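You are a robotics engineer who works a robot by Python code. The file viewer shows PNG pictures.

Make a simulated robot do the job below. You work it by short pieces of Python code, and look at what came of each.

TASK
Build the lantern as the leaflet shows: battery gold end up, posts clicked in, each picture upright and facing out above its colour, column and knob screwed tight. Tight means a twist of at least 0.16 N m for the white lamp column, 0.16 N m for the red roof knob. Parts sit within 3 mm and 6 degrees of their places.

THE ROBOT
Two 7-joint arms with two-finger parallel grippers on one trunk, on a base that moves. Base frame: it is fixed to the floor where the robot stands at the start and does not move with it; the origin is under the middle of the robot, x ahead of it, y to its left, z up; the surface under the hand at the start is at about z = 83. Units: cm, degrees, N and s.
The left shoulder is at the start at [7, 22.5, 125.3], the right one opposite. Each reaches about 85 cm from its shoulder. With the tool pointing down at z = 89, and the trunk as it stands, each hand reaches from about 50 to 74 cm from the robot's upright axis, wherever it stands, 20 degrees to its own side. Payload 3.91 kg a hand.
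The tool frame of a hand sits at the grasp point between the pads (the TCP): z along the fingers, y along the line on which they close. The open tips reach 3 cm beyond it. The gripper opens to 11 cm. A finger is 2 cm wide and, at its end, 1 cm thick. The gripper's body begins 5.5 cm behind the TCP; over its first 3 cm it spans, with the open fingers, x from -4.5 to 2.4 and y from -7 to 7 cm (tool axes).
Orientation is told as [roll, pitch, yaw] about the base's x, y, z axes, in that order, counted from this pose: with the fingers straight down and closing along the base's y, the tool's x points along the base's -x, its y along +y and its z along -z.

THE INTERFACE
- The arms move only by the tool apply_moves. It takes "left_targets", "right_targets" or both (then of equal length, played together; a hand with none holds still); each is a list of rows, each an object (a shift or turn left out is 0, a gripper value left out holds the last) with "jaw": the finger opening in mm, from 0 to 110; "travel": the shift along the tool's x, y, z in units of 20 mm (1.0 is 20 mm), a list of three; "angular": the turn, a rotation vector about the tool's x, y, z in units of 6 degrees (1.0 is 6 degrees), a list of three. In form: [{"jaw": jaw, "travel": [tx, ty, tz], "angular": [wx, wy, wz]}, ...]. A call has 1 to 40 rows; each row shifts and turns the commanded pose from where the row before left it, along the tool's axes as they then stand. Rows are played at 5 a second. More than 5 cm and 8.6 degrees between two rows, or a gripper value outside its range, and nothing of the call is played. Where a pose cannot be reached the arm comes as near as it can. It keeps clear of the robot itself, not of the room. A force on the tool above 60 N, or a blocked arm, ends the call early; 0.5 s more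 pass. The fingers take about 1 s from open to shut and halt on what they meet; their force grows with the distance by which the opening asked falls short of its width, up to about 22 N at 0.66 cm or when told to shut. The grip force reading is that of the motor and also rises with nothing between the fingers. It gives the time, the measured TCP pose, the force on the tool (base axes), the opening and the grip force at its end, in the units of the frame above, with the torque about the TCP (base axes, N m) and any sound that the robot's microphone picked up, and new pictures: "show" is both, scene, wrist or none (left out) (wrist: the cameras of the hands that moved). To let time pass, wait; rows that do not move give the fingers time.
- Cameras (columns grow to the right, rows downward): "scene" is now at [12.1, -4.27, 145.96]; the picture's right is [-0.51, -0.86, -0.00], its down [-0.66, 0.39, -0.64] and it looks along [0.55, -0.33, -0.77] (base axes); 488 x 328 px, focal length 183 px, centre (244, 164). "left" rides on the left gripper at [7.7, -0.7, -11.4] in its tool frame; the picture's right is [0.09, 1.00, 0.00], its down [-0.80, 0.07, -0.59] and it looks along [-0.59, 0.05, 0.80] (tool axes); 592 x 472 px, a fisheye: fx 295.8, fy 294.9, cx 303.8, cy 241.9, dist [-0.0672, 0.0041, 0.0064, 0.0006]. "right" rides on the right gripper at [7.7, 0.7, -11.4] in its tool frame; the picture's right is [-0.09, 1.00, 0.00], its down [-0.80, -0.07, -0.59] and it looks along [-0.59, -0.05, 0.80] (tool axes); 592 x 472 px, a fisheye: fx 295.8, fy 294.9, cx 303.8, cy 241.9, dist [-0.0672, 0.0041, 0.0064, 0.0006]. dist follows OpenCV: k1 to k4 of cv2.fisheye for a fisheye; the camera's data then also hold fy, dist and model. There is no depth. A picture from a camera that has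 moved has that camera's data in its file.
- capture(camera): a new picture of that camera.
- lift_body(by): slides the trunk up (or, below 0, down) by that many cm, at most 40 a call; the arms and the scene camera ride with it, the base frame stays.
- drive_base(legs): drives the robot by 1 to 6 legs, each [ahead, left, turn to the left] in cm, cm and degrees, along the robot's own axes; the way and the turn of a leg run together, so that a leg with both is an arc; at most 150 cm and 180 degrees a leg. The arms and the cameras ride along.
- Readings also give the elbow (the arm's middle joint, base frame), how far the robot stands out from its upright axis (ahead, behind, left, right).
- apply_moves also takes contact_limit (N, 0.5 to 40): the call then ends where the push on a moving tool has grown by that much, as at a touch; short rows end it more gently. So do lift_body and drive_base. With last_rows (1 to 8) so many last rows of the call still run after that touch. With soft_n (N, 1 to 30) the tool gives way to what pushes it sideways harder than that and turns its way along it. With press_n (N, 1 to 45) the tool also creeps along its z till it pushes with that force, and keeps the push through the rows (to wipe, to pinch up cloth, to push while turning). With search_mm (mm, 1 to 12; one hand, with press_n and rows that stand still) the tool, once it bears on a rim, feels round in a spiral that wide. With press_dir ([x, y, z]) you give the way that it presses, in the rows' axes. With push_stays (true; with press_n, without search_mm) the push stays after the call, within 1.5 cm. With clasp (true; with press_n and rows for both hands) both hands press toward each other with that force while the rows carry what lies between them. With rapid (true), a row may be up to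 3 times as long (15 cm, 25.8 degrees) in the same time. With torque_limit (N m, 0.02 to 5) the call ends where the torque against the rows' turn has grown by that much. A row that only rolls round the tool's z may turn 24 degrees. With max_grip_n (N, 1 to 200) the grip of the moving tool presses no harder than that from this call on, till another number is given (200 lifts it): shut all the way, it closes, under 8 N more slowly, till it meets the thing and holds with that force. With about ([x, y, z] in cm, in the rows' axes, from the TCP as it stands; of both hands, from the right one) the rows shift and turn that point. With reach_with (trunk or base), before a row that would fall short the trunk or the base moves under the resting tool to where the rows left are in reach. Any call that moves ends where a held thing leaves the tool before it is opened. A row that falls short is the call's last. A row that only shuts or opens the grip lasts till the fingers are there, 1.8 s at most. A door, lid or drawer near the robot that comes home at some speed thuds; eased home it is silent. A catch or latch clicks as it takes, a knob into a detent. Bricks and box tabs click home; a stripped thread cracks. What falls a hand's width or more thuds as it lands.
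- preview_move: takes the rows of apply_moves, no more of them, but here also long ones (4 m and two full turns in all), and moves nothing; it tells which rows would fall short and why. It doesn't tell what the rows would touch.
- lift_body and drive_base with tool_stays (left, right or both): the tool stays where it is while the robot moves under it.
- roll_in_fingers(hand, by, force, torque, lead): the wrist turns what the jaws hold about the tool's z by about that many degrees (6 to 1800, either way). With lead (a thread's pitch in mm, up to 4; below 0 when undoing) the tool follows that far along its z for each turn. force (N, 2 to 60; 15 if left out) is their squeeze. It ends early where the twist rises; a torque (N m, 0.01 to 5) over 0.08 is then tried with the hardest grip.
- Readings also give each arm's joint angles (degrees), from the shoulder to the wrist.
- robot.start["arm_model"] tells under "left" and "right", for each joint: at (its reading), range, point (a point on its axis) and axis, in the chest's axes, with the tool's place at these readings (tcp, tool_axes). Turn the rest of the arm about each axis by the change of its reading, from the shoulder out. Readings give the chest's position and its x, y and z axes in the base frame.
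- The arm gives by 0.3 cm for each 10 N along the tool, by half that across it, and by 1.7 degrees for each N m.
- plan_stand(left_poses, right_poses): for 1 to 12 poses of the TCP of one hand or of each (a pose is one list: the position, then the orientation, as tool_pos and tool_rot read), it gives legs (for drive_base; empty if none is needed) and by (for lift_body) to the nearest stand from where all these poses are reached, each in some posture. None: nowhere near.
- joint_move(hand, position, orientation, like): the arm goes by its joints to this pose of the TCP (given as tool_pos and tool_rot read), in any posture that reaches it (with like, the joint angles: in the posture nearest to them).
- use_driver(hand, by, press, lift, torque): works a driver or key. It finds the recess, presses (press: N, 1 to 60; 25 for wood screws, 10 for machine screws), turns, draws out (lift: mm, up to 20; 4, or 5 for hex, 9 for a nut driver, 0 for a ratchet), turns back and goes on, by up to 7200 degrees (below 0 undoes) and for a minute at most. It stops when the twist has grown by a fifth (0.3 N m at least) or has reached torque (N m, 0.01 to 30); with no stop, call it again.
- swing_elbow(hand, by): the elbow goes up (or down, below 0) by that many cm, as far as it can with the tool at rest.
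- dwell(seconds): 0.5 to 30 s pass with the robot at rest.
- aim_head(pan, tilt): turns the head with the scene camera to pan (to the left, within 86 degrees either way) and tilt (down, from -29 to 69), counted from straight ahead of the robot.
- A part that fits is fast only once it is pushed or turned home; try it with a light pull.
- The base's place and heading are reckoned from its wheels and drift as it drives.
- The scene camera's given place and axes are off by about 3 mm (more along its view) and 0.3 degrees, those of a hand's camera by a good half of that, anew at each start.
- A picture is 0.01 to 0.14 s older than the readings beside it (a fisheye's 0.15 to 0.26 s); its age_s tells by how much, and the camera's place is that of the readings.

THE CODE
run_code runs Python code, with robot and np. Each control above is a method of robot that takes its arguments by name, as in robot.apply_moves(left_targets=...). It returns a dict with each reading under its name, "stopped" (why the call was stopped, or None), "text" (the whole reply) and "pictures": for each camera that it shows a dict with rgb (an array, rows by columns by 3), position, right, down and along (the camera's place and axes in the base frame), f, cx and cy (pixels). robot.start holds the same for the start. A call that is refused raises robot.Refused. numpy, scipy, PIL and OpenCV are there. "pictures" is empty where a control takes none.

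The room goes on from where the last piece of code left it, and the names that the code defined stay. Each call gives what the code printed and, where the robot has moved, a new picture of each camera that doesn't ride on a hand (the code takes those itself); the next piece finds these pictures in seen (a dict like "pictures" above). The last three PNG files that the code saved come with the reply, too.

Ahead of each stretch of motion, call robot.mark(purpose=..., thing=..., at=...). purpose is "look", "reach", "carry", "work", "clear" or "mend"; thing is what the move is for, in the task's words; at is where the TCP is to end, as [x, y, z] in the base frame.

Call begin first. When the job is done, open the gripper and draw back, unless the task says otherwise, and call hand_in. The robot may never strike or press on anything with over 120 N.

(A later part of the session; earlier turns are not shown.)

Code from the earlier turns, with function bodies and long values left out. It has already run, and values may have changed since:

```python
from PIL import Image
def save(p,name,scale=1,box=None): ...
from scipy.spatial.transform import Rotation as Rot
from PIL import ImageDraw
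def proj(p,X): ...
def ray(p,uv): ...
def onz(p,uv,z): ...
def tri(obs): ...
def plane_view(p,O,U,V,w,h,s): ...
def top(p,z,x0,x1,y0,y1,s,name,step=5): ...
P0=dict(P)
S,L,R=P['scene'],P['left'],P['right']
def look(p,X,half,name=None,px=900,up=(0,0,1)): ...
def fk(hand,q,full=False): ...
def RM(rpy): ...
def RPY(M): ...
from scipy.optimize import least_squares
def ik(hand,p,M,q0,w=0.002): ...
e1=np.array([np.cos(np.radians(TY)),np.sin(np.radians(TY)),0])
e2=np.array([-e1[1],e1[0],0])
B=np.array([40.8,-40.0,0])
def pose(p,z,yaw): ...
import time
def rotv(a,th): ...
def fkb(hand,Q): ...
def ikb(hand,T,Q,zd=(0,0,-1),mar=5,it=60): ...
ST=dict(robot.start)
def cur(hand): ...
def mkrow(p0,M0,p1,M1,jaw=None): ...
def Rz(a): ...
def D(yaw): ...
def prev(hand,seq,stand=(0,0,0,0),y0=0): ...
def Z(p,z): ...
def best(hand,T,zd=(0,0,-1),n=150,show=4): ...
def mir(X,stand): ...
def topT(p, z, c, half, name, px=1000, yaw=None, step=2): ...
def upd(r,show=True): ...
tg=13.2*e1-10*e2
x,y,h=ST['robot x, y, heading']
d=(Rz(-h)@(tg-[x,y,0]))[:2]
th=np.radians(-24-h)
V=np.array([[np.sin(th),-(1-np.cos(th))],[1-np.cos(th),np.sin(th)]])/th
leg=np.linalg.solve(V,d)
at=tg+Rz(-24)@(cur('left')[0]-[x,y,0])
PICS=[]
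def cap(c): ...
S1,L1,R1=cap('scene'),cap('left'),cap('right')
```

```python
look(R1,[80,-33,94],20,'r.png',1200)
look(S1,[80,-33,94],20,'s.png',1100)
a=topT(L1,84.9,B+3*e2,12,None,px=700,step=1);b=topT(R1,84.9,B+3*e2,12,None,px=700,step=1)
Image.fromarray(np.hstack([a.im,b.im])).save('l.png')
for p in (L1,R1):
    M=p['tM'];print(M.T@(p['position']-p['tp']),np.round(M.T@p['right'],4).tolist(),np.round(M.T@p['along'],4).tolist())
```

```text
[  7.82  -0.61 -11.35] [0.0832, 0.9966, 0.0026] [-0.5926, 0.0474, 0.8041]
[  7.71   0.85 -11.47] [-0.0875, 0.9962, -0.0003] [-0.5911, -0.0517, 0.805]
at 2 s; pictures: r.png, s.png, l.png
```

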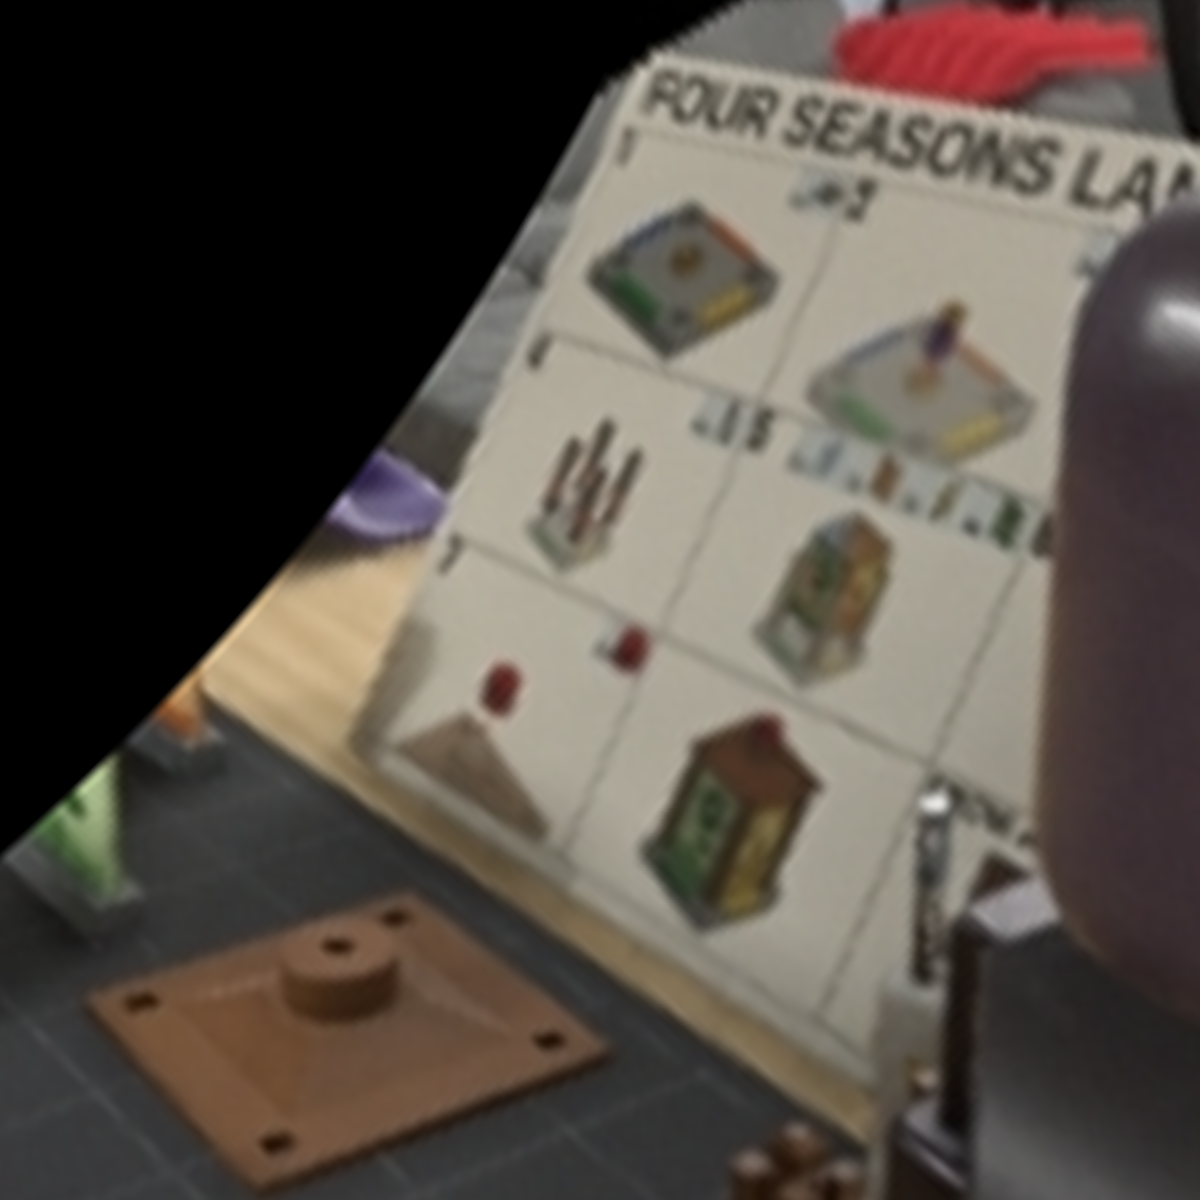

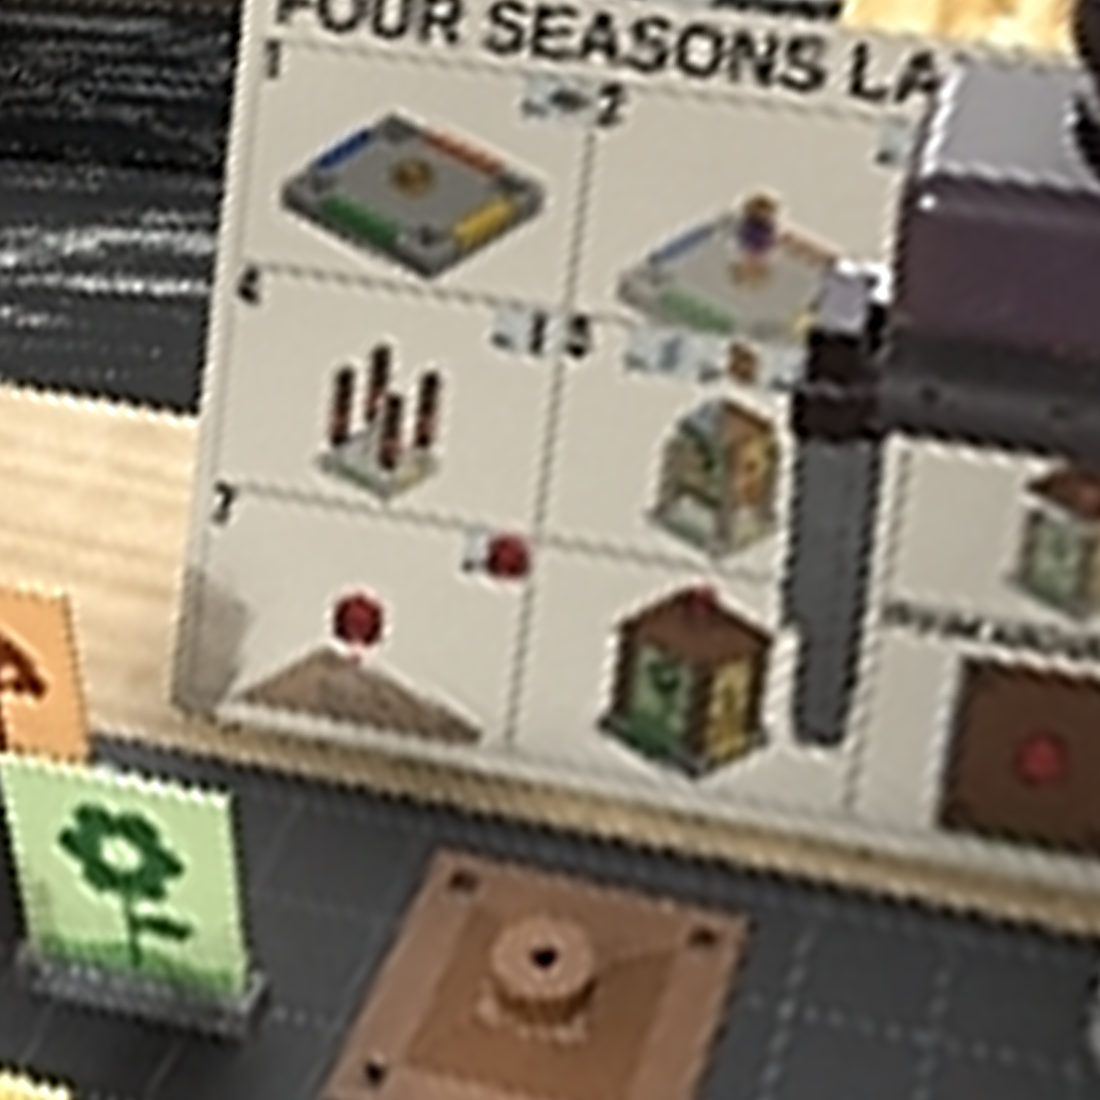

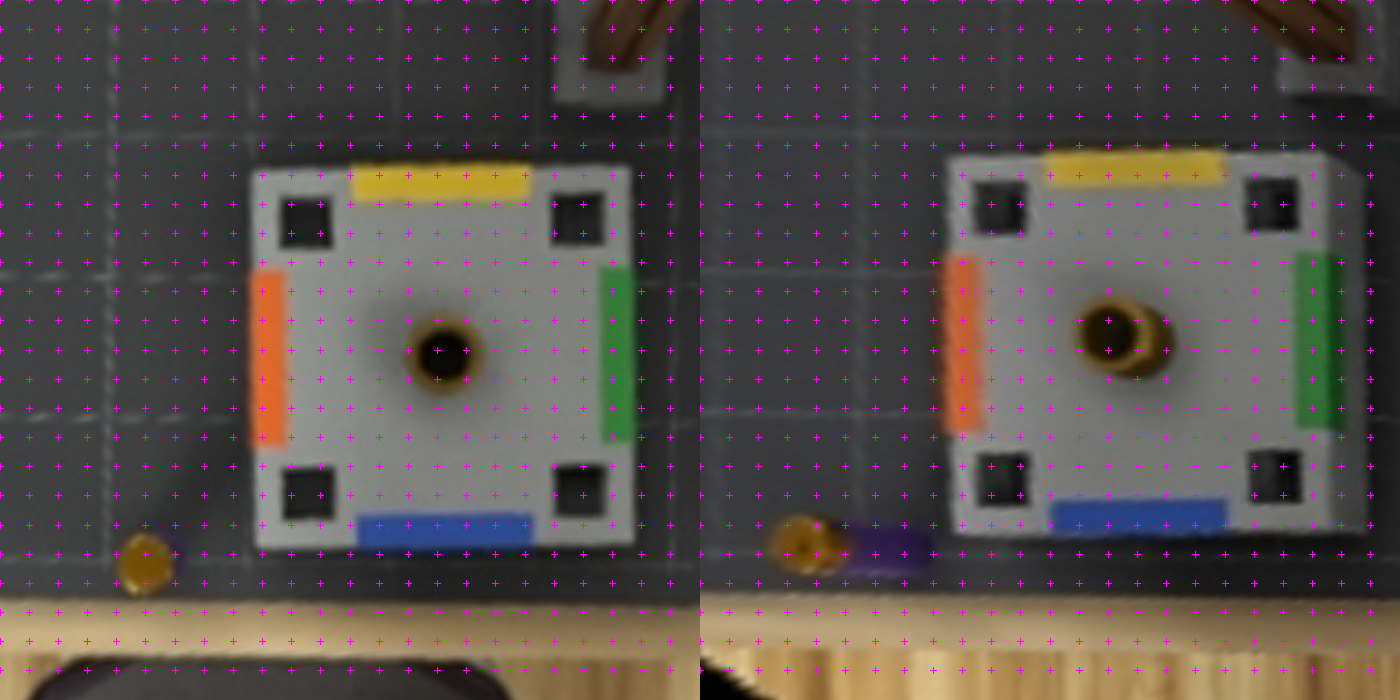

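```python
r=robot.capture(camera='left');print(r.keys(),r['text'])
r=upd(robot.dwell(seconds=0.5))
S1,L1,R1=cap('scene'),cap('left'),cap('right')
def rel(p):
    M=p['tM'];print(p['cam'],M.T@(p['position']-p['tp']),np.round(M.T@p['right'],4).tolist(),np.round(M.T@p['along'],4).tolist())
for c in('left','right'):
    P0[c]=dict(P0[c]);P0[c].update(cam=c,tp=np.array(robot.start[c+'_tool_pos']),tM=RM(robot.start[c+'_tool_rot']))
for p in (P0['left'],L1,P0['right'],R1): rel(p)
from scipy.ndimage import map_coordinates,gaussian_filter1d
def samp(p,X):
    uv=proj(p,X)
    return np.stack([map_coordinates(p['rgb'][...,c].astype(float),[uv[...,1],uv[...,0]],order=1,mode='nearest') for c in range(3)],-1)
def edge(p,A,Bp,n,w=0.4,sign=0):
    # offset (cm) along n of the strongest edge near segment A-B
    t=np.linspace(0,1,15)[:,None,None];s=np.linspace(-w,w,81)
    X=A+(Bp-A)*t+s[None,:,None]*n
    pr=samp(p,X).mean(0)
    m=(A+Bp)/2;pxcm=np.linalg.norm(proj(p,m+.1*n)-proj(p,m))*10
    g=gaussian_filter1d(pr,max(1,0.5/pxcm/(s[1]-s[0])),axis=0,order=1,mode='nearest')
    g=np.linalg.norm(g,axis=1) if sign==0 else np.maximum(0,sign*g.sum(1))
    i=g.argmax();a=i;b=i
    while a>0 and g[a-1]>.4*g[i]:a-=1
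    while b<80 and g[b+1]>.4*g[i]:b+=1
    ww=g[a:b+1]-.4*g[i]
    return (ww@s[a:b+1])/max(ww.sum(),1e-9),np.linalg.norm(pr[b]-pr[a])
def square(p,C,yaw,h,w=0.45,sign=1):
    a1,a2=Rz(yaw)[:,0],Rz(yaw)[:,1];C=np.array(C,float)
    for it in range(3):
        o=[edge(p,C+h*n-.55*h*t,C+h*n+.55*h*t,n,w if it else 1.5*w,sign)[0] for n,t in((a1,a2),(-a1,a2),(a2,a1),(-a2,a1))]
        C=C+a1*(o[0]-o[1])/2+a2*(o[2]-o[3])/2
    return C,(2*h+o[0]+o[1],2*h+o[2]+o[3])
SG=[(1,1),(1,-1),(-1,-1),(-1,1)]
def sockets(p,Bc,yaw,z=84.9,pr=True):
    out=[]
    for a,b in SG:
        C,sz=square(p,Z(Bc,z)+Rz(yaw)@[4.7*a,4.7*b,0],yaw,.9);out.append((C,sz))
        if pr: print('  ',(a,b),C,np.array(sz))
    return out
for p in (P0['left'],P0['right'],L1,R1):
    o=sockets(p,B,-23);C=np.array([c for c,s in o]);print(p['cam'],C.mean(0),[round(np.linalg.norm(C[i]-C[i-1]),2) for i in range(4)])
```

```text
dict_keys(['stopped', 'text', 'taken', 'pictures']) taken
clock: 2.6
left_tool_pos: [45.78, -38.6, 118.89]
left_tool_rot: [0.3, 0.1, -23.8]
left_wrist_force: [-0.1, 0.0, 0.8]
left_mean force: [0.0, 0.19, -0.19]
left_moment: [-0.01, 0.03, -0.04]
left_finger_gap: 10.98
left_gripper_force: 0.2
left_joint angles: [148.0, -5.0, -123.3, 89.0, -50.0, 58.2, -172.1]
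left_elbow: [37.43, -7.66, 149.79]
right_tool_pos: [25.72, -69.7, 109.63]
right_tool_rot: [0.1, 0.1, -24.0]
right_wrist_force: [-0.9, 0.0, -0.4]
right_mean force: [0.12, -0.06, -0.05]
right_moment: [0.01, 0.01, -0.01]
right_finger_gap: 11.0
right_gripper_force: 0.0
right_joint angles: [-1.8, 119.2, 2.2, 112.7, -77.9, 26.8, 116.6]
right_elbow: [-2.55, -62.7, 139.59]
trunk travel left (down, up): [-74.8, 19.2]
robot x, y, heading: [8.16, -14.45, -23.9]
stands out: [48.5, 26.5, 28.3, 56.7]
chest position: [8.69, -14.91, 125.26]
chest axes: [[0.914, -0.4057, -0.0033], [0.4057, 0.914, 0.0023], [0.002, -0.0035, 1.0]]
head pan, tilt: [-30.7, 49.9]
left [  7.65  -0.61 -11.48] [0.0874, 0.9962, 0.001] [-0.5945, 0.0513, 0.8025]
left [  7.66  -0.64 -11.46] [0.0852, 0.9963, 0.0026] [-0.5908, 0.0485, 0.8054]
right [  7.6    0.71 -11.47] [-0.0865, 0.9963, -0.0009] [-0.5908, -0.0506, 0.8052]
right [  7.61   0.59 -11.33] [-0.087, 0.9962, -0.0009] [-0.5915, -0.051, 0.8047]
   (1, 1) [ 46.84 -37.82  84.9 ] [1.79 1.76]
   (1, -1) [ 43.18 -46.47  84.9 ] [1.77 1.77]
   (-1, -1) [ 34.55 -42.82  84.9 ] [1.77 1.75]
   (-1, 1) [ 38.21 -34.18  84.9 ] [1.78 1.78]
left [ 40.69 -40.32  84.9 ] [np.float64(9.37), np.float64(9.39), np.float64(9.37), np.float64(9.39)]
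   (1, 1) [ 47.12 -37.51  84.9 ] [1.82 1.8 ]
   (1, -1) [ 43.44 -46.16  84.9 ] [1.83 1.8 ]
   (-1, -1) [ 34.78 -42.45  84.9 ] [1.82 1.82]
   (-1, 1) [ 38.47 -33.8   84.9 ] [1.8  1.84]
right [ 40.95 -39.98  84.9 ] [np.float64(9.41), np.float64(9.4), np.float64(9.43), np.float64(9.4)]
   (1, 1) [ 46.68 -37.58  84.9 ] [1.78 1.77]
   (1, -1) [ 43.02 -46.17  84.9 ] [1.79 1.83]
   (-1, -1) [ 34.44 -42.49  84.9 ] [1.81 1.74]
   (-1, 1) [ 38.14 -33.93  84.9 ] [1.8 1.8]
left [ 40.57 -40.04  84.9 ] [np.float64(9.29), np.float64(9.33), np.float64(9.34), np.float64(9.33)]
   (1, 1) [ 47.03 -37.7   84.9 ] [1.83 1.79]
   (1, -1) [ 43.36 -46.24  84.9 ] [1.83 1.81]
   (-1, -1) [ 34.8  -42.53  84.9 ] [1.81 1.81]
   (-1, 1) [ 38.47 -33.99  84.9 ] [1.8 1.8]
right [ 40.92 -40.11  84.9 ] [np.float64(9.32), np.float64(9.3), np.float64(9.33), np.float64(9.29)]
at 3 s; pictures: scene
```

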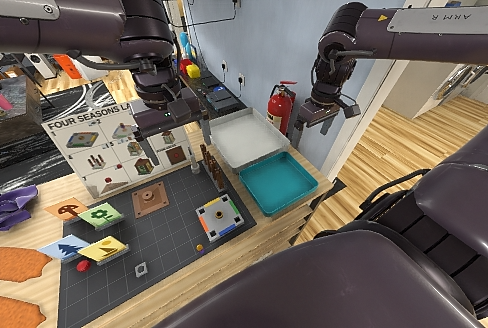

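```python
def gen(hand,wps,v=4.0,w=7.8,acc=0.34,rad=3.0,n=None,start=None):
    p0,M0=start or cur(hand)
    Ps=[p0]+[np.array(x[0],float) for x in wps];Ms=[M0]+[x[1] for x in wps]
    J=[ST[hand+'_finger_gap']*10];hasj=False
    for x in wps:
        if len(x)>2 and x[2] is not None: J.append(x[2]);hasj=True
        else: J.append(J[-1])
    rv=[Rot.from_matrix(Ms[i].T@Ms[i+1]).as_rotvec() for i in range(len(wps))]
    dur=np.array([max(np.linalg.norm(Ps[i+1]-Ps[i])/(wps[i][3] if len(wps[i])>3 else v),np.degrees(np.linalg.norm(rv[i]))/w,1e-4) for i in range(len(wps))])
    T=np.r_[0,np.cumsum(dur)];Pa=np.array(Ps)
    lin=lambda s:np.array([np.interp(s,T,Pa[:,k]) for k in range(3)])
    def at(s):
        p=lin(s)
        for i in range(1,len(wps)):
            a=dur[i-1]*min(.5,rad/max(1e-6,np.linalg.norm(Ps[i]-Ps[i-1])));b=dur[i]*min(.5,rad/max(1e-6,np.linalg.norm(Ps[i+1]-Ps[i])))
            if T[i]-a<s<T[i]+b:
                u=(s-T[i]+a)/(a+b);p=(1-u)**2*lin(T[i]-a)+2*u*(1-u)*Ps[i]+u*u*lin(T[i]+b)
        i=min(len(wps)-1,max(0,np.searchsorted(T,s)-1))
        return p,Ms[i]@Rot.from_rotvec(rv[i]*(s-T[i])/dur[i]).as_matrix(),np.interp(s,T,J)
    N=n or 1
    while True:
        k=np.arange(N);sp=np.minimum(1,np.minimum(k+1,N-k)*acc)
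        if sp.sum()>=T[-1]:
            ss=np.cumsum(sp)/sp.sum()*T[-1];rows=[];p,M=p0,M0
            for s in ss:
                p1,M1,j=at(s);rows.append(mkrow(p,M,p1,M1,np.clip(j,0,110) if hasj else None));p,M=p1,M1
            if max(np.linalg.norm(r['travel']) for r in rows)<2.48: return rows
        N+=1
def brief(r,hand):
    print('t',r.get('clock'),hand,'pos',r[hand+'_tool_pos'],'rot',r[hand+'_tool_rot'],'F',r[hand+'_wrist_force'],r.get(hand+'_mean force',''),'M',r[hand+'_moment'],'gap',r[hand+'_finger_gap'],r[hand+'_gripper_force'],'q',r[hand+'_joint angles'])
    known=('left_','right_','clock','trunk','robot x','stands','chest','head')
    for l in r['text'].split('\n'):
        if not l.startswith(known): print('   >>',l)
def play(hand,rows,**kw):
    r=upd(robot.apply_moves(**{hand+'_targets':rows},**kw),False);brief(r,hand);return r
def go(hand,wps,g={},hold=0,check=True,**kw):
    rows=gen(hand,wps,**g)+[{}]*hold
    if check:
        t=robot.preview_move(**{hand+'_targets':rows[:40]})['text']
        if 'every row' not in t: print('NOT MOVED:',t);raise RuntimeError(t)
    for i in range(0,len(rows),40):
        r=play(hand,rows[i:i+40],**kw)
        if r['stopped']:break
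    return r
def mark(purpose,thing,at): robot.mark(purpose=purpose,thing=thing,at=[float(v) for v in at])
bat=np.array([38.3,-28.35,86.9])
mark('reach','battery',Z(bat,88.7))
r=go('left',[(Z(bat,96),D(66),45)],hold=2)
time.sleep(.3);L2=cap('left');rel(L2);save(L2,'l.png',2)
o=sockets(L2,B,-23)
```

```text
t 7.0 left pos [38.12, -28.27, 96.04] rot [0.1, 0.1, 66.1] F [-0.8, 0.2, 0.3] [-0.01, -0.23, -0.08] M [0.03, 0.05, 0.01] gap 4.4 0.0 q [114.9, 7.4, -117.3, 119.6, -57.6, 10.3, -70.8]
   >> left joints allow a turn about the tool's z of: [110.0, -250.0]
left [  7.62  -0.73 -11.38] [0.0865, 0.9962, -0.0016] [-0.5939, 0.0528, 0.8028]
   (1, 1) [ 46.89 -37.6   84.9 ] [1.9  1.88]
   (1, -1) [ 43.38 -46.36  84.9 ] [1.58 1.74]
   (-1, -1) [ 35.01 -42.39  84.9 ] [1.95 1.42]
   (-1, 1) [ 38.09 -33.82  84.9 ] [1.9 1.9]
at 7 s; pictures: scene, l.png
```

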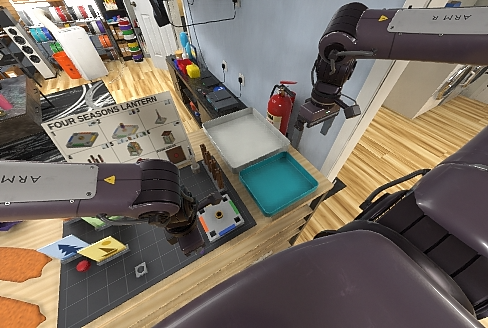

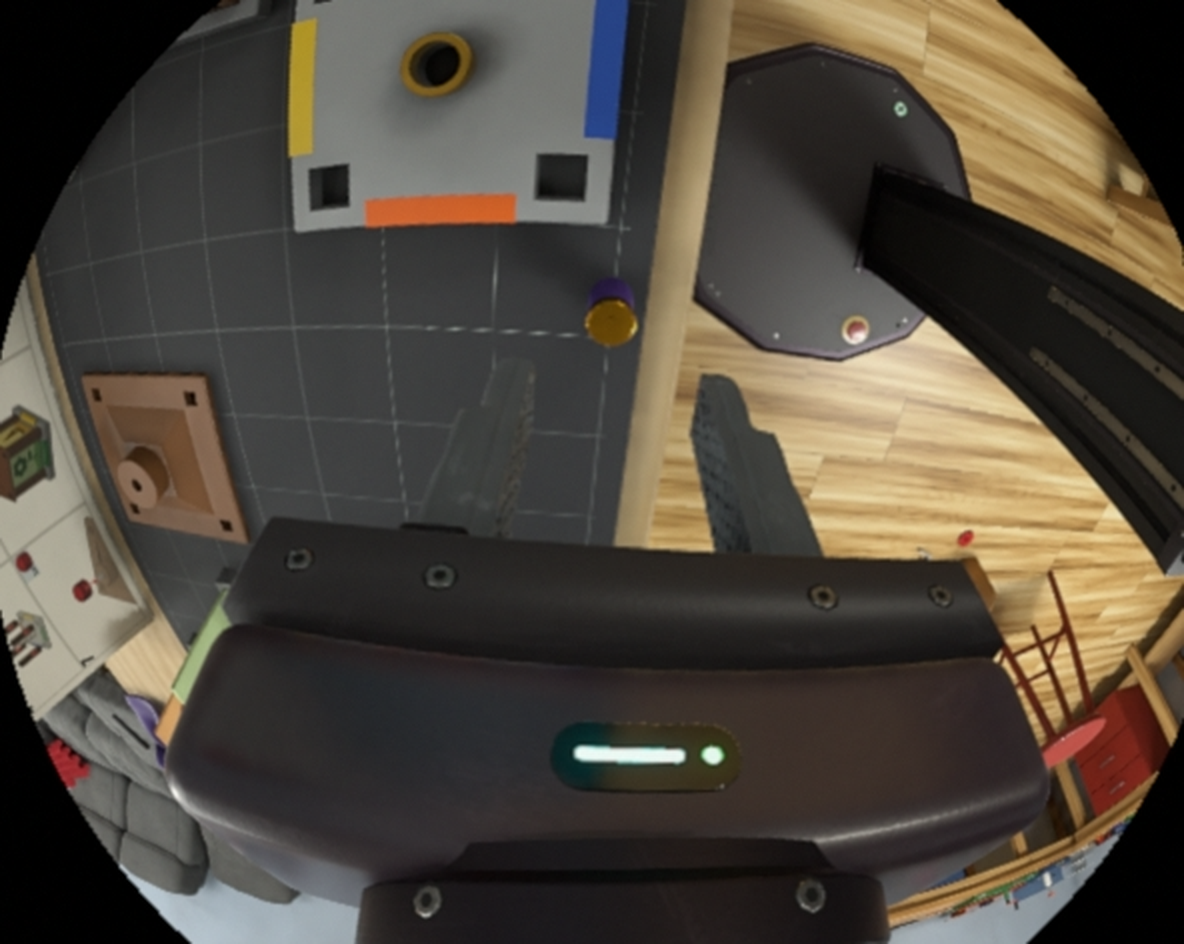

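```python
def circle(p,C,r,w=0.25,sign=0,ang=None,chan=None):
    C=np.array(C,float);an=np.radians(np.arange(0,360,15) if ang is None else ang)
    if chan is not None:
        p=dict(p);g=p['rgb'].astype(float)@np.array(chan,float);p['rgb']=np.repeat(g[...,None],3,2)
    for it in range(3):
        N=np.c_[np.cos(an),np.sin(an),0*an];Tn=np.c_[-np.sin(an),np.cos(an),0*an]
        o=np.array([edge(p,C+r*n-.1*r*t,C+r*n+.1*r*t,n,w*(1.5 if it==0 else 1),sign)[0] for n,t in zip(N,Tn)])
        A=np.c_[N[:,:2],np.ones(len(an))]
        s=least_squares(lambda x:A@x-o,np.zeros(3),loss='soft_l1',f_scale=.02).x
        C[:2]+=s[:2];r+=s[2]
    return C,r,np.median(np.abs(A@s-o))
RF=np.array([68,-30.7,0])
ims=[]
for p in (L1,L2,R1):
    ims.append(np.vstack([topT(p,86.9,bat,2.5,None,px=400,step=1).im,topT(p,86.2,B,2.5,None,px=400,step=1).im,topT(p,83.7,RF,8,None,px=400,step=2).im]))
Image.fromarray(np.hstack(ims)).save('l.png')
for p in (P0['left'],P0['right'],L1,L2,R1):
    print(p['cam'],circle(p,Z(B,86.2),.95,sign=1,chan=(1,0,-1)),circle(p,bat,.85,sign=-1,chan=(1,0,-1)))
```

```text
left (array([ 40.68, -39.96,  86.2 ]), np.float64(0.681515873349509), np.float64(0.008617547146188634)) (array([ 38.25, -27.97,  86.9 ]), np.float64(0.9107346143737838), np.float64(0.00792105373346005))
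right (array([ 40.85, -40.  ,  86.2 ]), np.float64(0.8400926336355576), np.float64(0.006866101310759754)) (array([ 38.38, -28.28,  86.9 ]), np.float64(0.9229551212822149), np.float64(0.012436873537279354))
left (array([ 40.57, -40.03,  86.2 ]), np.float64(0.797022366715488), np.float64(0.008972960079859149)) (array([ 38.22, -28.17,  86.9 ]), np.float64(0.8829073072331235), np.float64(0.018096783640835102))
left (array([ 40.55, -40.04,  86.2 ]), np.float64(0.93149216951626), np.float64(0.005844047856186283)) (array([ 38.08, -28.12,  86.9 ]), np.float64(0.9333929993745446), np.float64(0.00975770296010111))
right (array([ 40.74, -40.27,  86.2 ]), np.float64(0.8198774946046471), np.float64(0.03678040078886821)) (array([ 38.18, -28.74,  86.9 ]), np.float64(0.8991961662647406), np.float64(0.02103898648746553))
at 7 s; pictures: l.png
```

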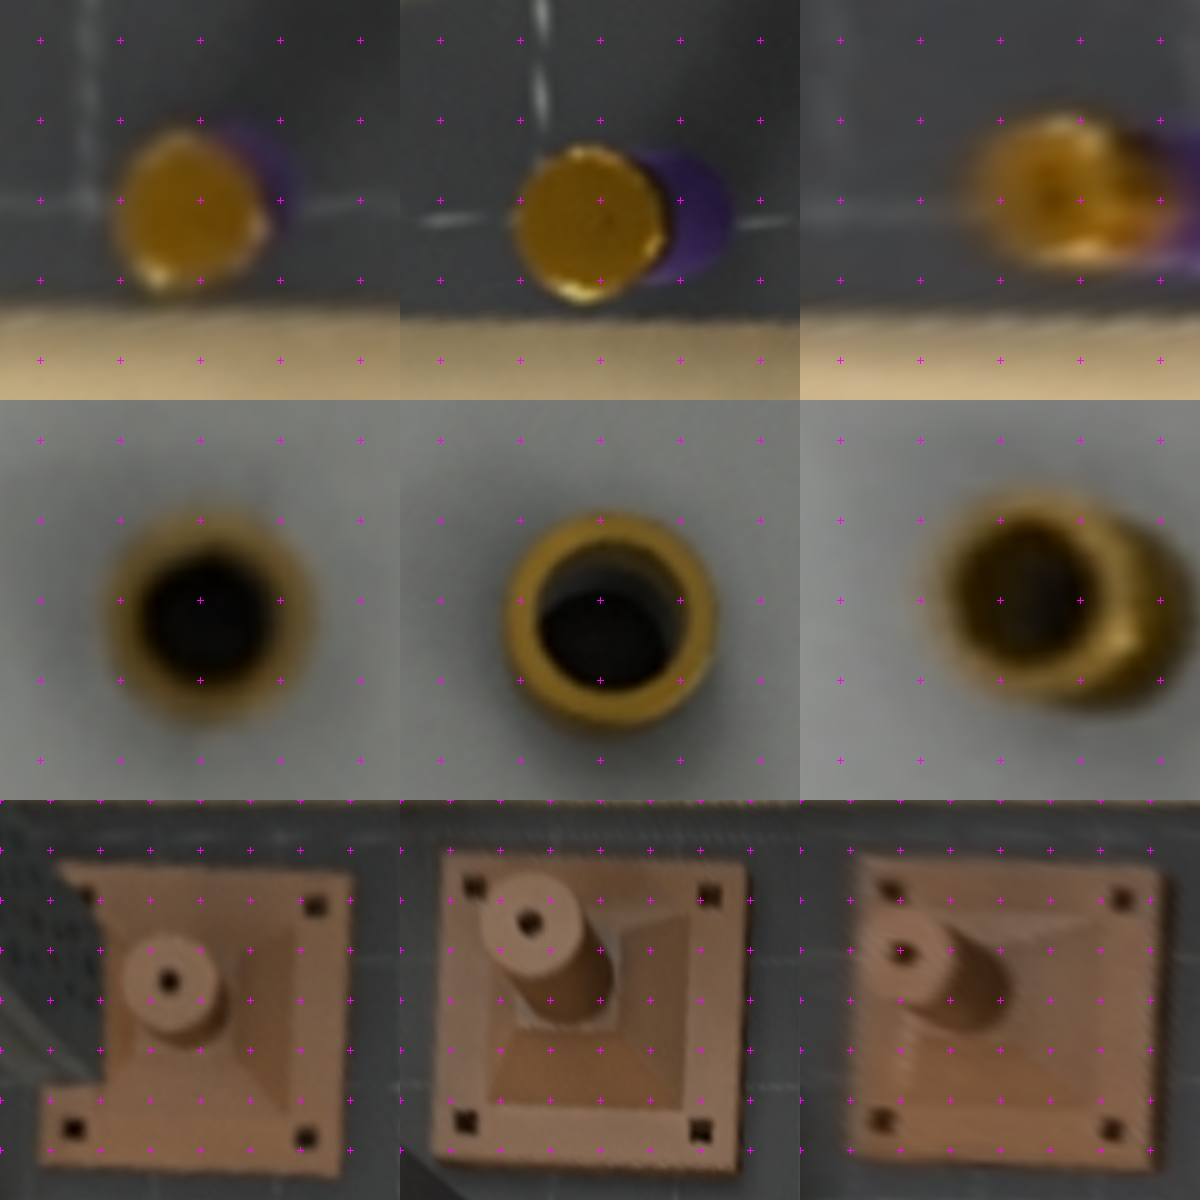

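```python
def dark(p,C,h=0.7,sgn=1):
    C=np.array(C,float);g=np.linspace(-h,h,41);U,V=np.meshgrid(g,g)
    for it in range(4):
        X=C+U[...,None]*e1+V[...,None]*e2;a=sgn*samp(p,X).sum(-1);m=np.hypot(U,V)<h
        bg=np.percentile(a[m],70);w=np.maximum(0,bg-a-.3*(bg-a[m].min()))*m
        C=(X*w[...,None]).sum((0,1))/w.sum()
    return C
CAL={'left':np.zeros(7),'right':np.zeros(7)};ODO={0:np.zeros(3)}
def cal(p,c=None,od=None):
    p=p.get('raw',p)
    if p['cam']=='scene': return p
    c=(c or CAL)[p['cam']];q=dict(p);q['raw']=p
    A=np.c_[p['right'],p['down'],p['along']]
    pos=p['position']+A@c[:3];A=A@Rot.from_rotvec(np.radians(c[3:6])).as_matrix()
    if 'epoch' in p:
        o=(od or ODO)[p['epoch']];pos=Rz(o[2])@(pos-Z(B,0))+Z(B,0)+[o[0],o[1],0];A=Rz(o[2])@A
    q.update(position=pos,right=A[:,0],down=A[:,1],along=A[:,2],f=p['f']*(1+c[6]/100),fy=p['fy']*(1+c[6]/100));return q
P0['left']['epoch']=0;P0['right']['epoch']=0;P0['left']['id']='L0';P0['right']['id']='R0'
OBS=[]
def ob(p,name,X,sig=.25): OBS.append((p.get('raw',p),name,proj(p,X),sig))
for p in (P0['left'],P0['right'],L1,R1,L2):
    o=sockets(p,B,-23,pr=False)
    for i in ((0,3) if p is L2 else range(4)): ob(p,('base',i),o[i][0])
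for p in (P0['right'],L1,L2): ob(p,('base',4),circle(p,Z(B,86.2),.95,sign=1,chan=(1,0,-1))[0])
for p in (P0['right'],L1,L2): ob(p,'bat',circle(p,bat,.85,sign=-1,chan=(1,0,-1))[0],.5)
for p,pts in ((L1,[None,(315,106),(305,338),(74,328),(169,181)]),(L2,[(74,87),(309,95),(300,330),(65,321),(130,122)]),(R1,[(90,91),(322,99),(312,330),(80,320),(104,152)])):
    f=topT(p,83.7,RF,8,None,px=400)
    for i,uv in enumerate(pts):
        if uv: ob(p,('roof',i),dark(p,f.X(*uv),.8),.3)
MOD={'base':np.array([40.7,-40.1,84.8,-23,4.7,86.2]),'roof':np.array([68,-30.5,83.7,-26,4.7,86.5]),'bat':bat.copy()}
def point(name,M):
    if isinstance(name,tuple):
        m=M[name[0]];i=name[1]
        if i==4: return np.array([m[0],m[1],m[5]])
        return m[:3]+Rz(m[3])@[m[4]*SG[i][0],m[4]*SG[i][1],0]
    return M[name]
def BA(pr=True,res=False):
    keys=list(MOD);ek=list(ODO)
    def un(x):
        c={'left':x[:7],'right':x[7:14]};k=14;od={};M={}
        for e in ek: od[e]=x[k:k+3];k+=3
        for n in keys: M[n]=x[k:k+len(MOD[n])];k+=len(MOD[n])
        return c,od,M
    x0=np.concatenate([CAL['left'],CAL['right']]+[ODO[e] for e in ek]+[MOD[n] for n in keys])
    sg=np.array([.15,.15,.2,.2,.2,.2,.3])
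    def f(x):
        c,od,M=un(x);cc={};out=[]
        for p,n,uv,s in OBS:
            if id(p) not in cc: cc[id(p)]=cal(p,c,od)
            out.append((proj(cc[id(p)],point(n,M))-uv)/s)
        return np.concatenate(out+[c['left']/sg,c['right']/sg]+[od[e]/.5 for e in ek]+[(x-x0)[14:]/20])
    s=least_squares(f,x0,loss='soft_l1',f_scale=2);c,od,M=un(s.x);CAL.update(c);ODO.update(od);MOD.update(M)
    sd=un(np.sqrt(np.diag(np.linalg.inv(s.jac.T@s.jac))))
    if pr:
        print('rms',np.sqrt(np.mean(s.fun[:2*len(OBS)]**2)))
        for k in c: print(k,c[k],sd[0][k])
        print(od)
        for k in M: print(k,M[k],sd[2][k])
    if res:
        for (p,n,uv,sg_),r_ in zip(OBS,s.fun[:2*len(OBS)].reshape(-1,2)):
            if np.abs(r_).max()>res: print(p['cam'],p['id'],n,r_*sg_)
BA(res=1.5)
```

```text
rms 0.4098080319622993
left [-0.13 -0.09 -0.02 -0.11  0.06  0.12 -0.04] [0.07 0.1  0.13 0.13 0.12 0.12 0.18]
right [ 0.04 -0.01 -0.11  0.16  0.28  0.04 -0.22] [0.11 0.11 0.15 0.14 0.15 0.12 0.25]
{0: array([-0.06, -0.24, -0.17])}
base [ 40.51 -40.03  85.6  -23.24   4.62  86.6 ] [0.04 0.04 0.17 0.17 0.02 0.17]
roof [ 67.13 -30.34  84.26 -26.3    4.59  86.87] [0.14 0.1  0.19 0.22 0.02 0.19]
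bat [ 38.17 -28.17  86.8 ] [0.06 0.13 0.34]
at 7 s; pictures: none, as the robot has not moved
```

```python
def RELc(hand):
    ps=[p for p in PICS if p['cam']==hand and p['id']>2]+[P0[hand]]
    t=np.mean([p['tM'].T@(p['position']-p['tp']) for p in ps],0)
    A=Rot.from_matrix([p['tM'].T@np.c_[p['right'],p['down'],p['along']] for p in ps]).mean().as_matrix()
    return t,A
def nominal(s):
    al=np.radians(36.4);A=np.c_[[0,1,0],[-np.cos(al),0,-np.sin(al)],[-np.sin(al),0,np.cos(al)]]
    return Rz(5*s)@[7.68,0,-11.43],Rz(5*s)@A
REL={'left':nominal(-1),'right':nominal(1)}
def toolof(p):
    p=p.get('raw',p);t,A=REL[p['cam']]
    M=Rot.from_matrix(np.c_[p['right'],p['down'],p['along']]@A.T).as_matrix()
    return p['position']-M@t,M
def rd(hand): return np.array(ST[hand+'_tool_pos'],float),RM(ST[hand+'_tool_rot'])
def snap(hand,name=None):
    time.sleep(.25);p=cap(hand);a,M=toolof(p);print(' cam-tool',hand,a,RPY(M),'reading',p['tp'],RPY(p['tM']))
    if name: save(p,name,2)
    return cal(p)
print(toolof(L2)[0],RPY(toolof(L2)[1]))
bat=MOD['bat'].copy()
r=go('left',[(Z(bat,88.5),D(66),34)],g=dict(v=2.5,start=toolof(L2)))
L3=snap('left','l.png')
print(circle(L3,bat,.88,sign=-1,chan=(1,0,-1),ang=np.arange(-24,157,12)))
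topT(L3,86.8,bat,3,'r.png',px=600,step=1);
```

```text
[ 38.19 -28.22  96.02] [ 0.21 -0.09 66.06]
t 8.2 left pos [38.22, -28.25, 88.56] rot [-0.1, 0.1, 66.0] F [0.2, 0.5, 0.1]  M [0.0, 0.02, 0.01] gap 3.49 0.0 q [106.0, 2.5, -125.5, 113.7, -52.0, 1.4, -73.3]
   >> left joints allow a turn about the tool's z of: [110.0, -250.0]
 cam-tool left [ 38.15 -28.25  88.59] [-0.11 -0.04 66.23] reading [ 38.22 -28.25  88.56] [-0.1  0.1 66. ]
(array([ 38.22, -28.1 ,  86.8 ]), np.float64(0.8047355641374423), np.float64(0.09267469030709743))
at 8 s; pictures: scene, l.png, r.png
```

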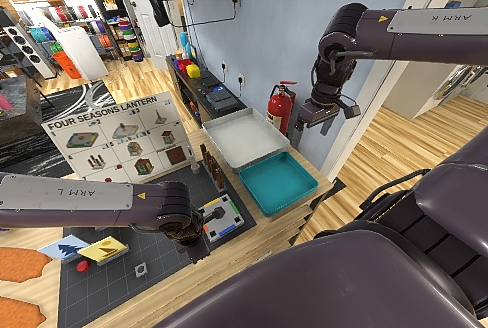

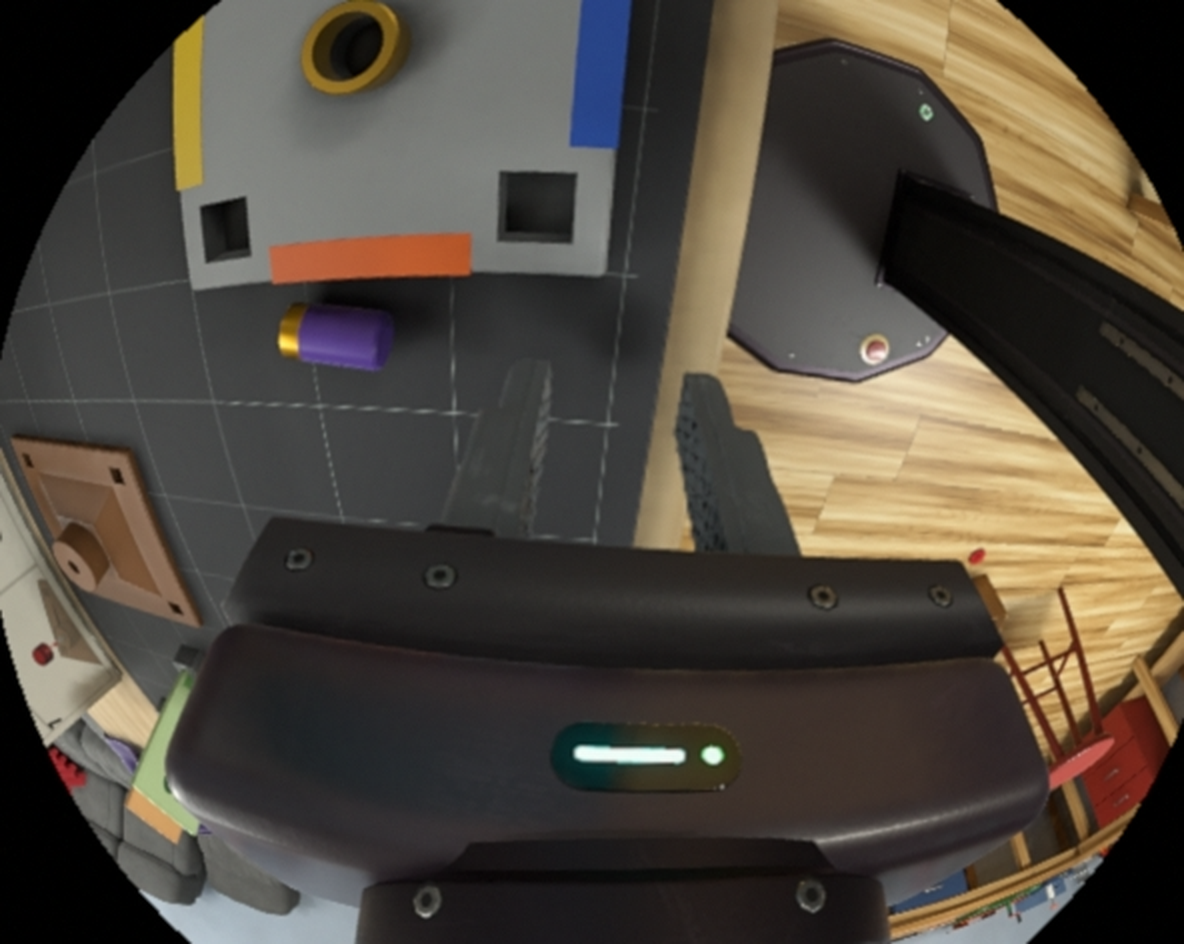

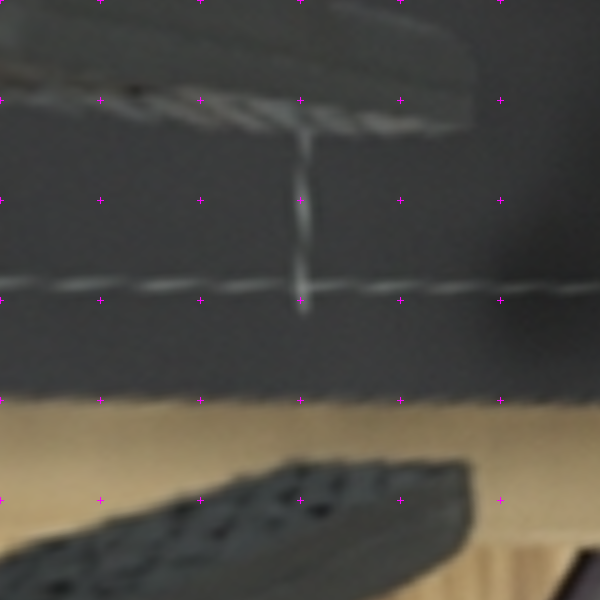

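```python
print(r['text'])
m=MOD['base'];B=Z(m,0)
def sockets(p,pr=True,which=range(4)):
    m=MOD['base'];out={}
    for i in which:
        C,sz=square(p,point(('base',i),MOD),m[3],.9,w=.25);out[i]=C
        if pr: print('  ',i,C,C-point(('base',i),MOD),np.array(sz))
    return out
for i,C in sockets(L3,which=(0,3)).items(): ob(L3,('base',i),C)
c=circle(L3,point(('base',4),MOD),.93,w=.15,sign=1,chan=(1,0,-1));print(c);ob(L3,('base',4),c[0])
for i in (1,2,3,4): ob(L3,('roof',i),dark(L3,point(('roof',i),MOD),.7),.3)
BA(res=1.5)
L3=cal(L3);R2=cal(cap('right'));L3b=cal(cap('left'))
c0=B+8.5*e2
a=topT(L3b,84.2,c0,5,None,px=600,step=1);b=topT(R2,84.2,c0,5,None,px=600,step=1)
Image.fromarray(np.hstack([a.im,b.im])).save('l.png')
p=cal(L1);tp,tM=toolof(L1);ims=[]
for s in (-1,1):
    im=Image.fromarray(plane_view(p,tp+tM@[-3,s*5.5,-4],tM[:,0],tM[:,2],6,9,80));d=ImageDraw.Draw(im)
    for i in range(7):
        for j in range(10): d.ellipse([i*80-2,j*80-2,i*80+2,j*80+2],fill=(255,0,255) if (i,j)!=(3,4) else (0,255,0))
    ims.append(np.array(im))
Image.fromarray(np.hstack(ims)).save('r.png')
print(gen('left',[(Z(bat,88.5),D(66),34)],v=2.5,start=toolof(L2)))
```

```text
clock: 8.2
left_tool_pos: [38.22, -28.25, 88.56]
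left_tool_rot: [-0.1, 0.1, 66.0]
left_wrist_force: [0.2, 0.5, 0.1]
left_moment: [0.0, 0.02, 0.01]
left_finger_gap: 3.49
left_gripper_force: 0.0
left_joint angles: [106.0, 2.5, -125.5, 113.7, -52.0, 1.4, -73.3]
left_elbow: [50.26, -8.86, 132.62]
right_tool_pos: [25.73, -69.66, 109.64]
right_tool_rot: [0.1, 0.1, -24.0]
right_wrist_force: [-0.9, 0.9, -0.2]
right_moment: [-0.03, 0.04, -0.05]
right_finger_gap: 11.0
right_gripper_force: 0.0
right_joint angles: [-1.7, 119.1, 2.0, 112.8, -77.9, 26.6, 116.7]
right_elbow: [-2.35, -62.65, 140.3]
left joints allow a turn about the tool's z of: [110.0, -250.0]
trunk travel left (down, up): [-74.8, 19.2]
robot x, y, heading: [8.16, -14.45, -23.9]
stands out: [43.3, 26.5, 29.6, 56.7]
chest position: [8.67, -14.92, 125.21]
chest axes: [[0.914, -0.4057, -0.0035], [0.4057, 0.914, 0.002], [0.0024, -0.0032, 1.0]]
head pan, tilt: [-30.7, 49.9]
   0 [ 46.67 -37.68  85.6 ] [ 0.1  -0.08  0.  ] [1.84 1.85]
   3 [ 38.15 -34.05  85.6 ] [ 0.06 -0.09  0.  ] [1.87 1.87]
(array([ 40.6 , -40.13,  86.6 ]), np.float64(0.941257832200954), np.float64(0.0030832733443375785))
rms 0.7653079596640333
left [ 0.02 -0.03  0.07  0.05 -0.11  0.05 -0.14] [0.05 0.09 0.12 0.09 0.1  0.12 0.16]
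right [ 0.07  0.04 -0.13  0.29  0.31  0.04 -0.22] [0.11 0.11 0.15 0.14 0.15 0.12 0.25]
{0: array([-0.05, -0.25, -0.15])}
base [ 40.44 -40.    85.72 -23.22   4.6   86.75] [0.03 0.03 0.15 0.16 0.01 0.15]
roof [ 66.96 -30.34  84.36 -26.19   4.57  86.95] [0.09 0.08 0.16 0.2  0.02 0.16]
bat [ 38.1  -28.15  86.87] [0.06 0.12 0.34]
right R0 ('base', 3) [-0.4   0.07]
right 5 ('base', 1) [0.39 0.1 ]
left 6 ('base', 3) [-0.66 -0.28]
left 6 ('base', 4) [-0.71 -0.32]
left 7 ('base', 3) [0.48 0.44]
[{'travel': [-0.0015867304389532476, 0.0007163527097871252, 0.420260916367198], 'angular': [0.003869431671831982, 0.001754973464851166, 0.001134451319682829], 'jaw': 34.799342105263165}, {'travel': [-0.003327741739329244, 0.0017736757795501802, 0.8405205857152364], 'angular': [0.0077388633436639605, 0.0035099469297023293, 0.0022689026393654314], 'jaw': 34.598026315789475}, {'travel': [-0.0053473252522974425, 0.0036112791003995405, 1.2360552825391473], 'angular': [0.011380681387741114, 0.005161686661326958, 0.0033366215284785644], 'jaw': 34.30197368421053}, {'travel': [-0.00408947189567651, 0.003458730186449257, 0.8405119798117399], 'angular': [0.00773886334366397, 0.003509946929702327, 0.0022689026393652154], 'jaw': 34.10065789473684}, {'travel': [-0.0021987537372778455, 0.0020704487461794797, 0.4202536703283862], 'angular': [0.003869431671831968, 0.001754973464851163, 0.0011344513196825093], 'jaw': 34.0}]
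at 8 s; pictures: l.png, r.png
```

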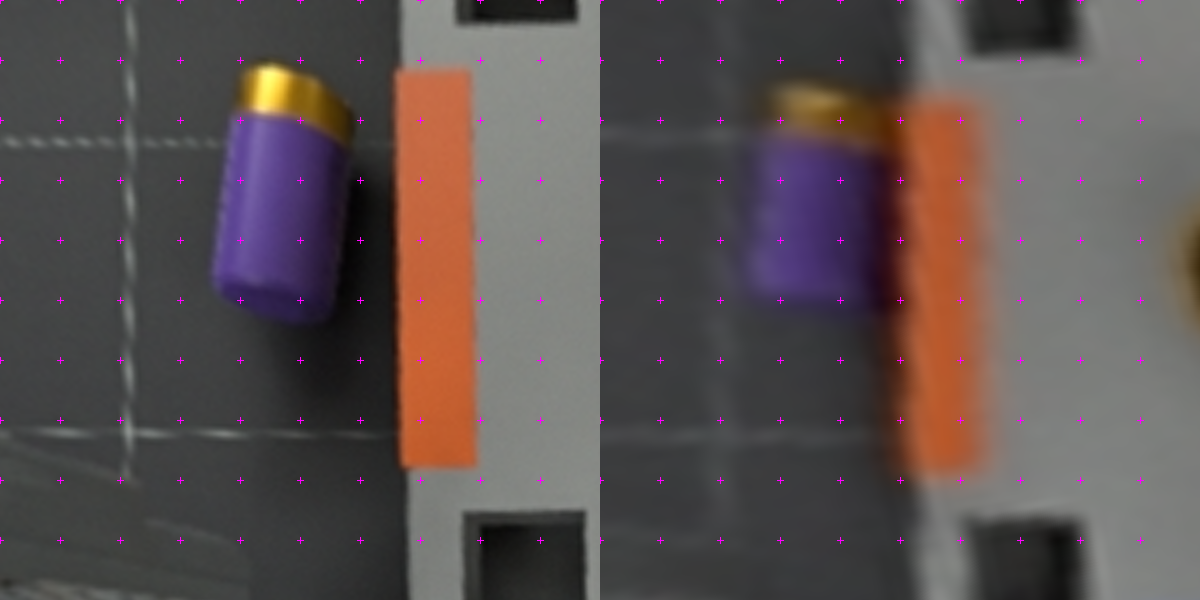

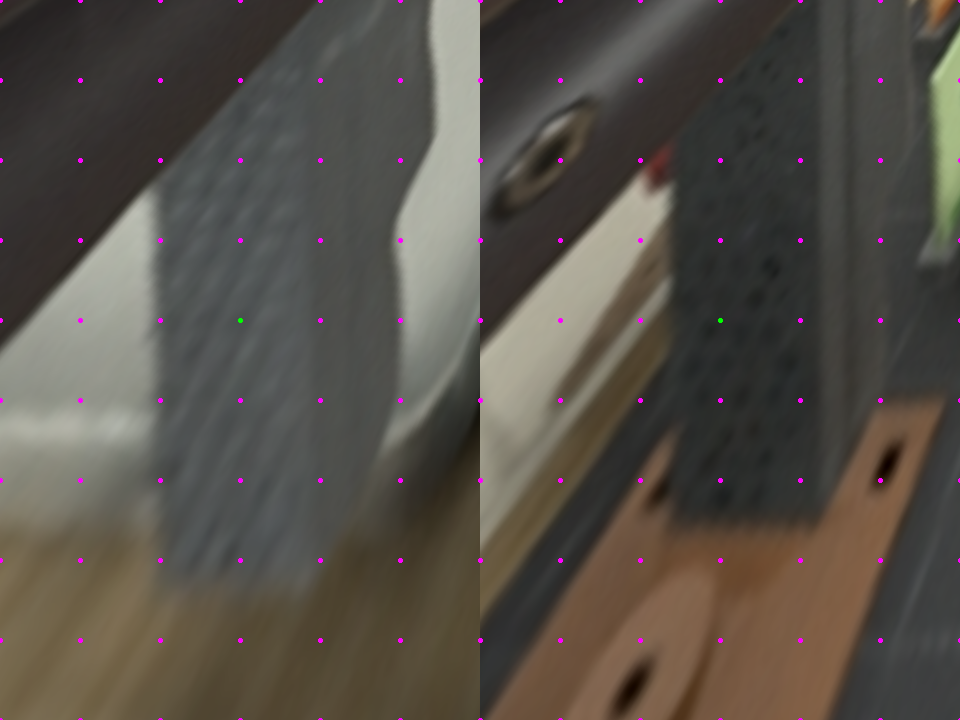

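```python
print(toolof(L3)[0],toolof(L3b)[0]);sockets(L3b,which=(0,3))
def toolplane(p,O,U,V,w,h,s=80):
    tp,tM=toolof(p);O=np.array(O,float);U=np.array(U,float);V=np.array(V,float)
    im=Image.fromarray(plane_view(p,tp+tM@O,tM@U,tM@V,w,h,s));d=ImageDraw.Draw(im)
    for i in range(int(w)+1):
        for j in range(int(h)+1): d.ellipse([i*s-1.5,j*s-1.5,i*s+1.5,j*s+1.5],fill=(255,0,255))
    f=lambda i,j:(p,tuple(proj(p,tp+tM@(O+U*i/s+V*j/s))));f.im=np.array(im);return f
def gam(a,g=.6): return (255*(a/255.)**g).astype(np.uint8)
Image.fromarray(gam(toolplane(L3b,[1,-5,-3],[0,1,0],[0,0,1],10,7,100).im)).save('l.png')
FF=[toolplane(p,[-2,s*5.5,0],[1,0,0],[0,0,1],4,5,80) for p in (P0['left'],P0['right'],L1,R1) for s in (-1,1)]
Image.fromarray(gam(np.vstack([np.hstack([f.im for f in FF[:4]]),np.hstack([f.im for f in FF[4:]])]))).save('r.png')
GG=[topT(cal(p),83.4,B+16*e2+2*e1,11,None,px=660,step=0) for p in (L1,L3b)]
Image.fromarray(gam(np.hstack([f.im for f in GG]))).save('s.png')
```

```text
[ 38.15 -28.25  88.59] [ 38.15 -28.25  88.59]
   0 [ 46.49 -37.6   85.72] [ 0.01 -0.01  0.  ] [1.83 1.83]
   3 [ 38.04 -33.99  85.72] [ 0.01 -0.03  0.  ] [1.85 1.85]
at 8 s; pictures: l.png, r.png, s.png
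```

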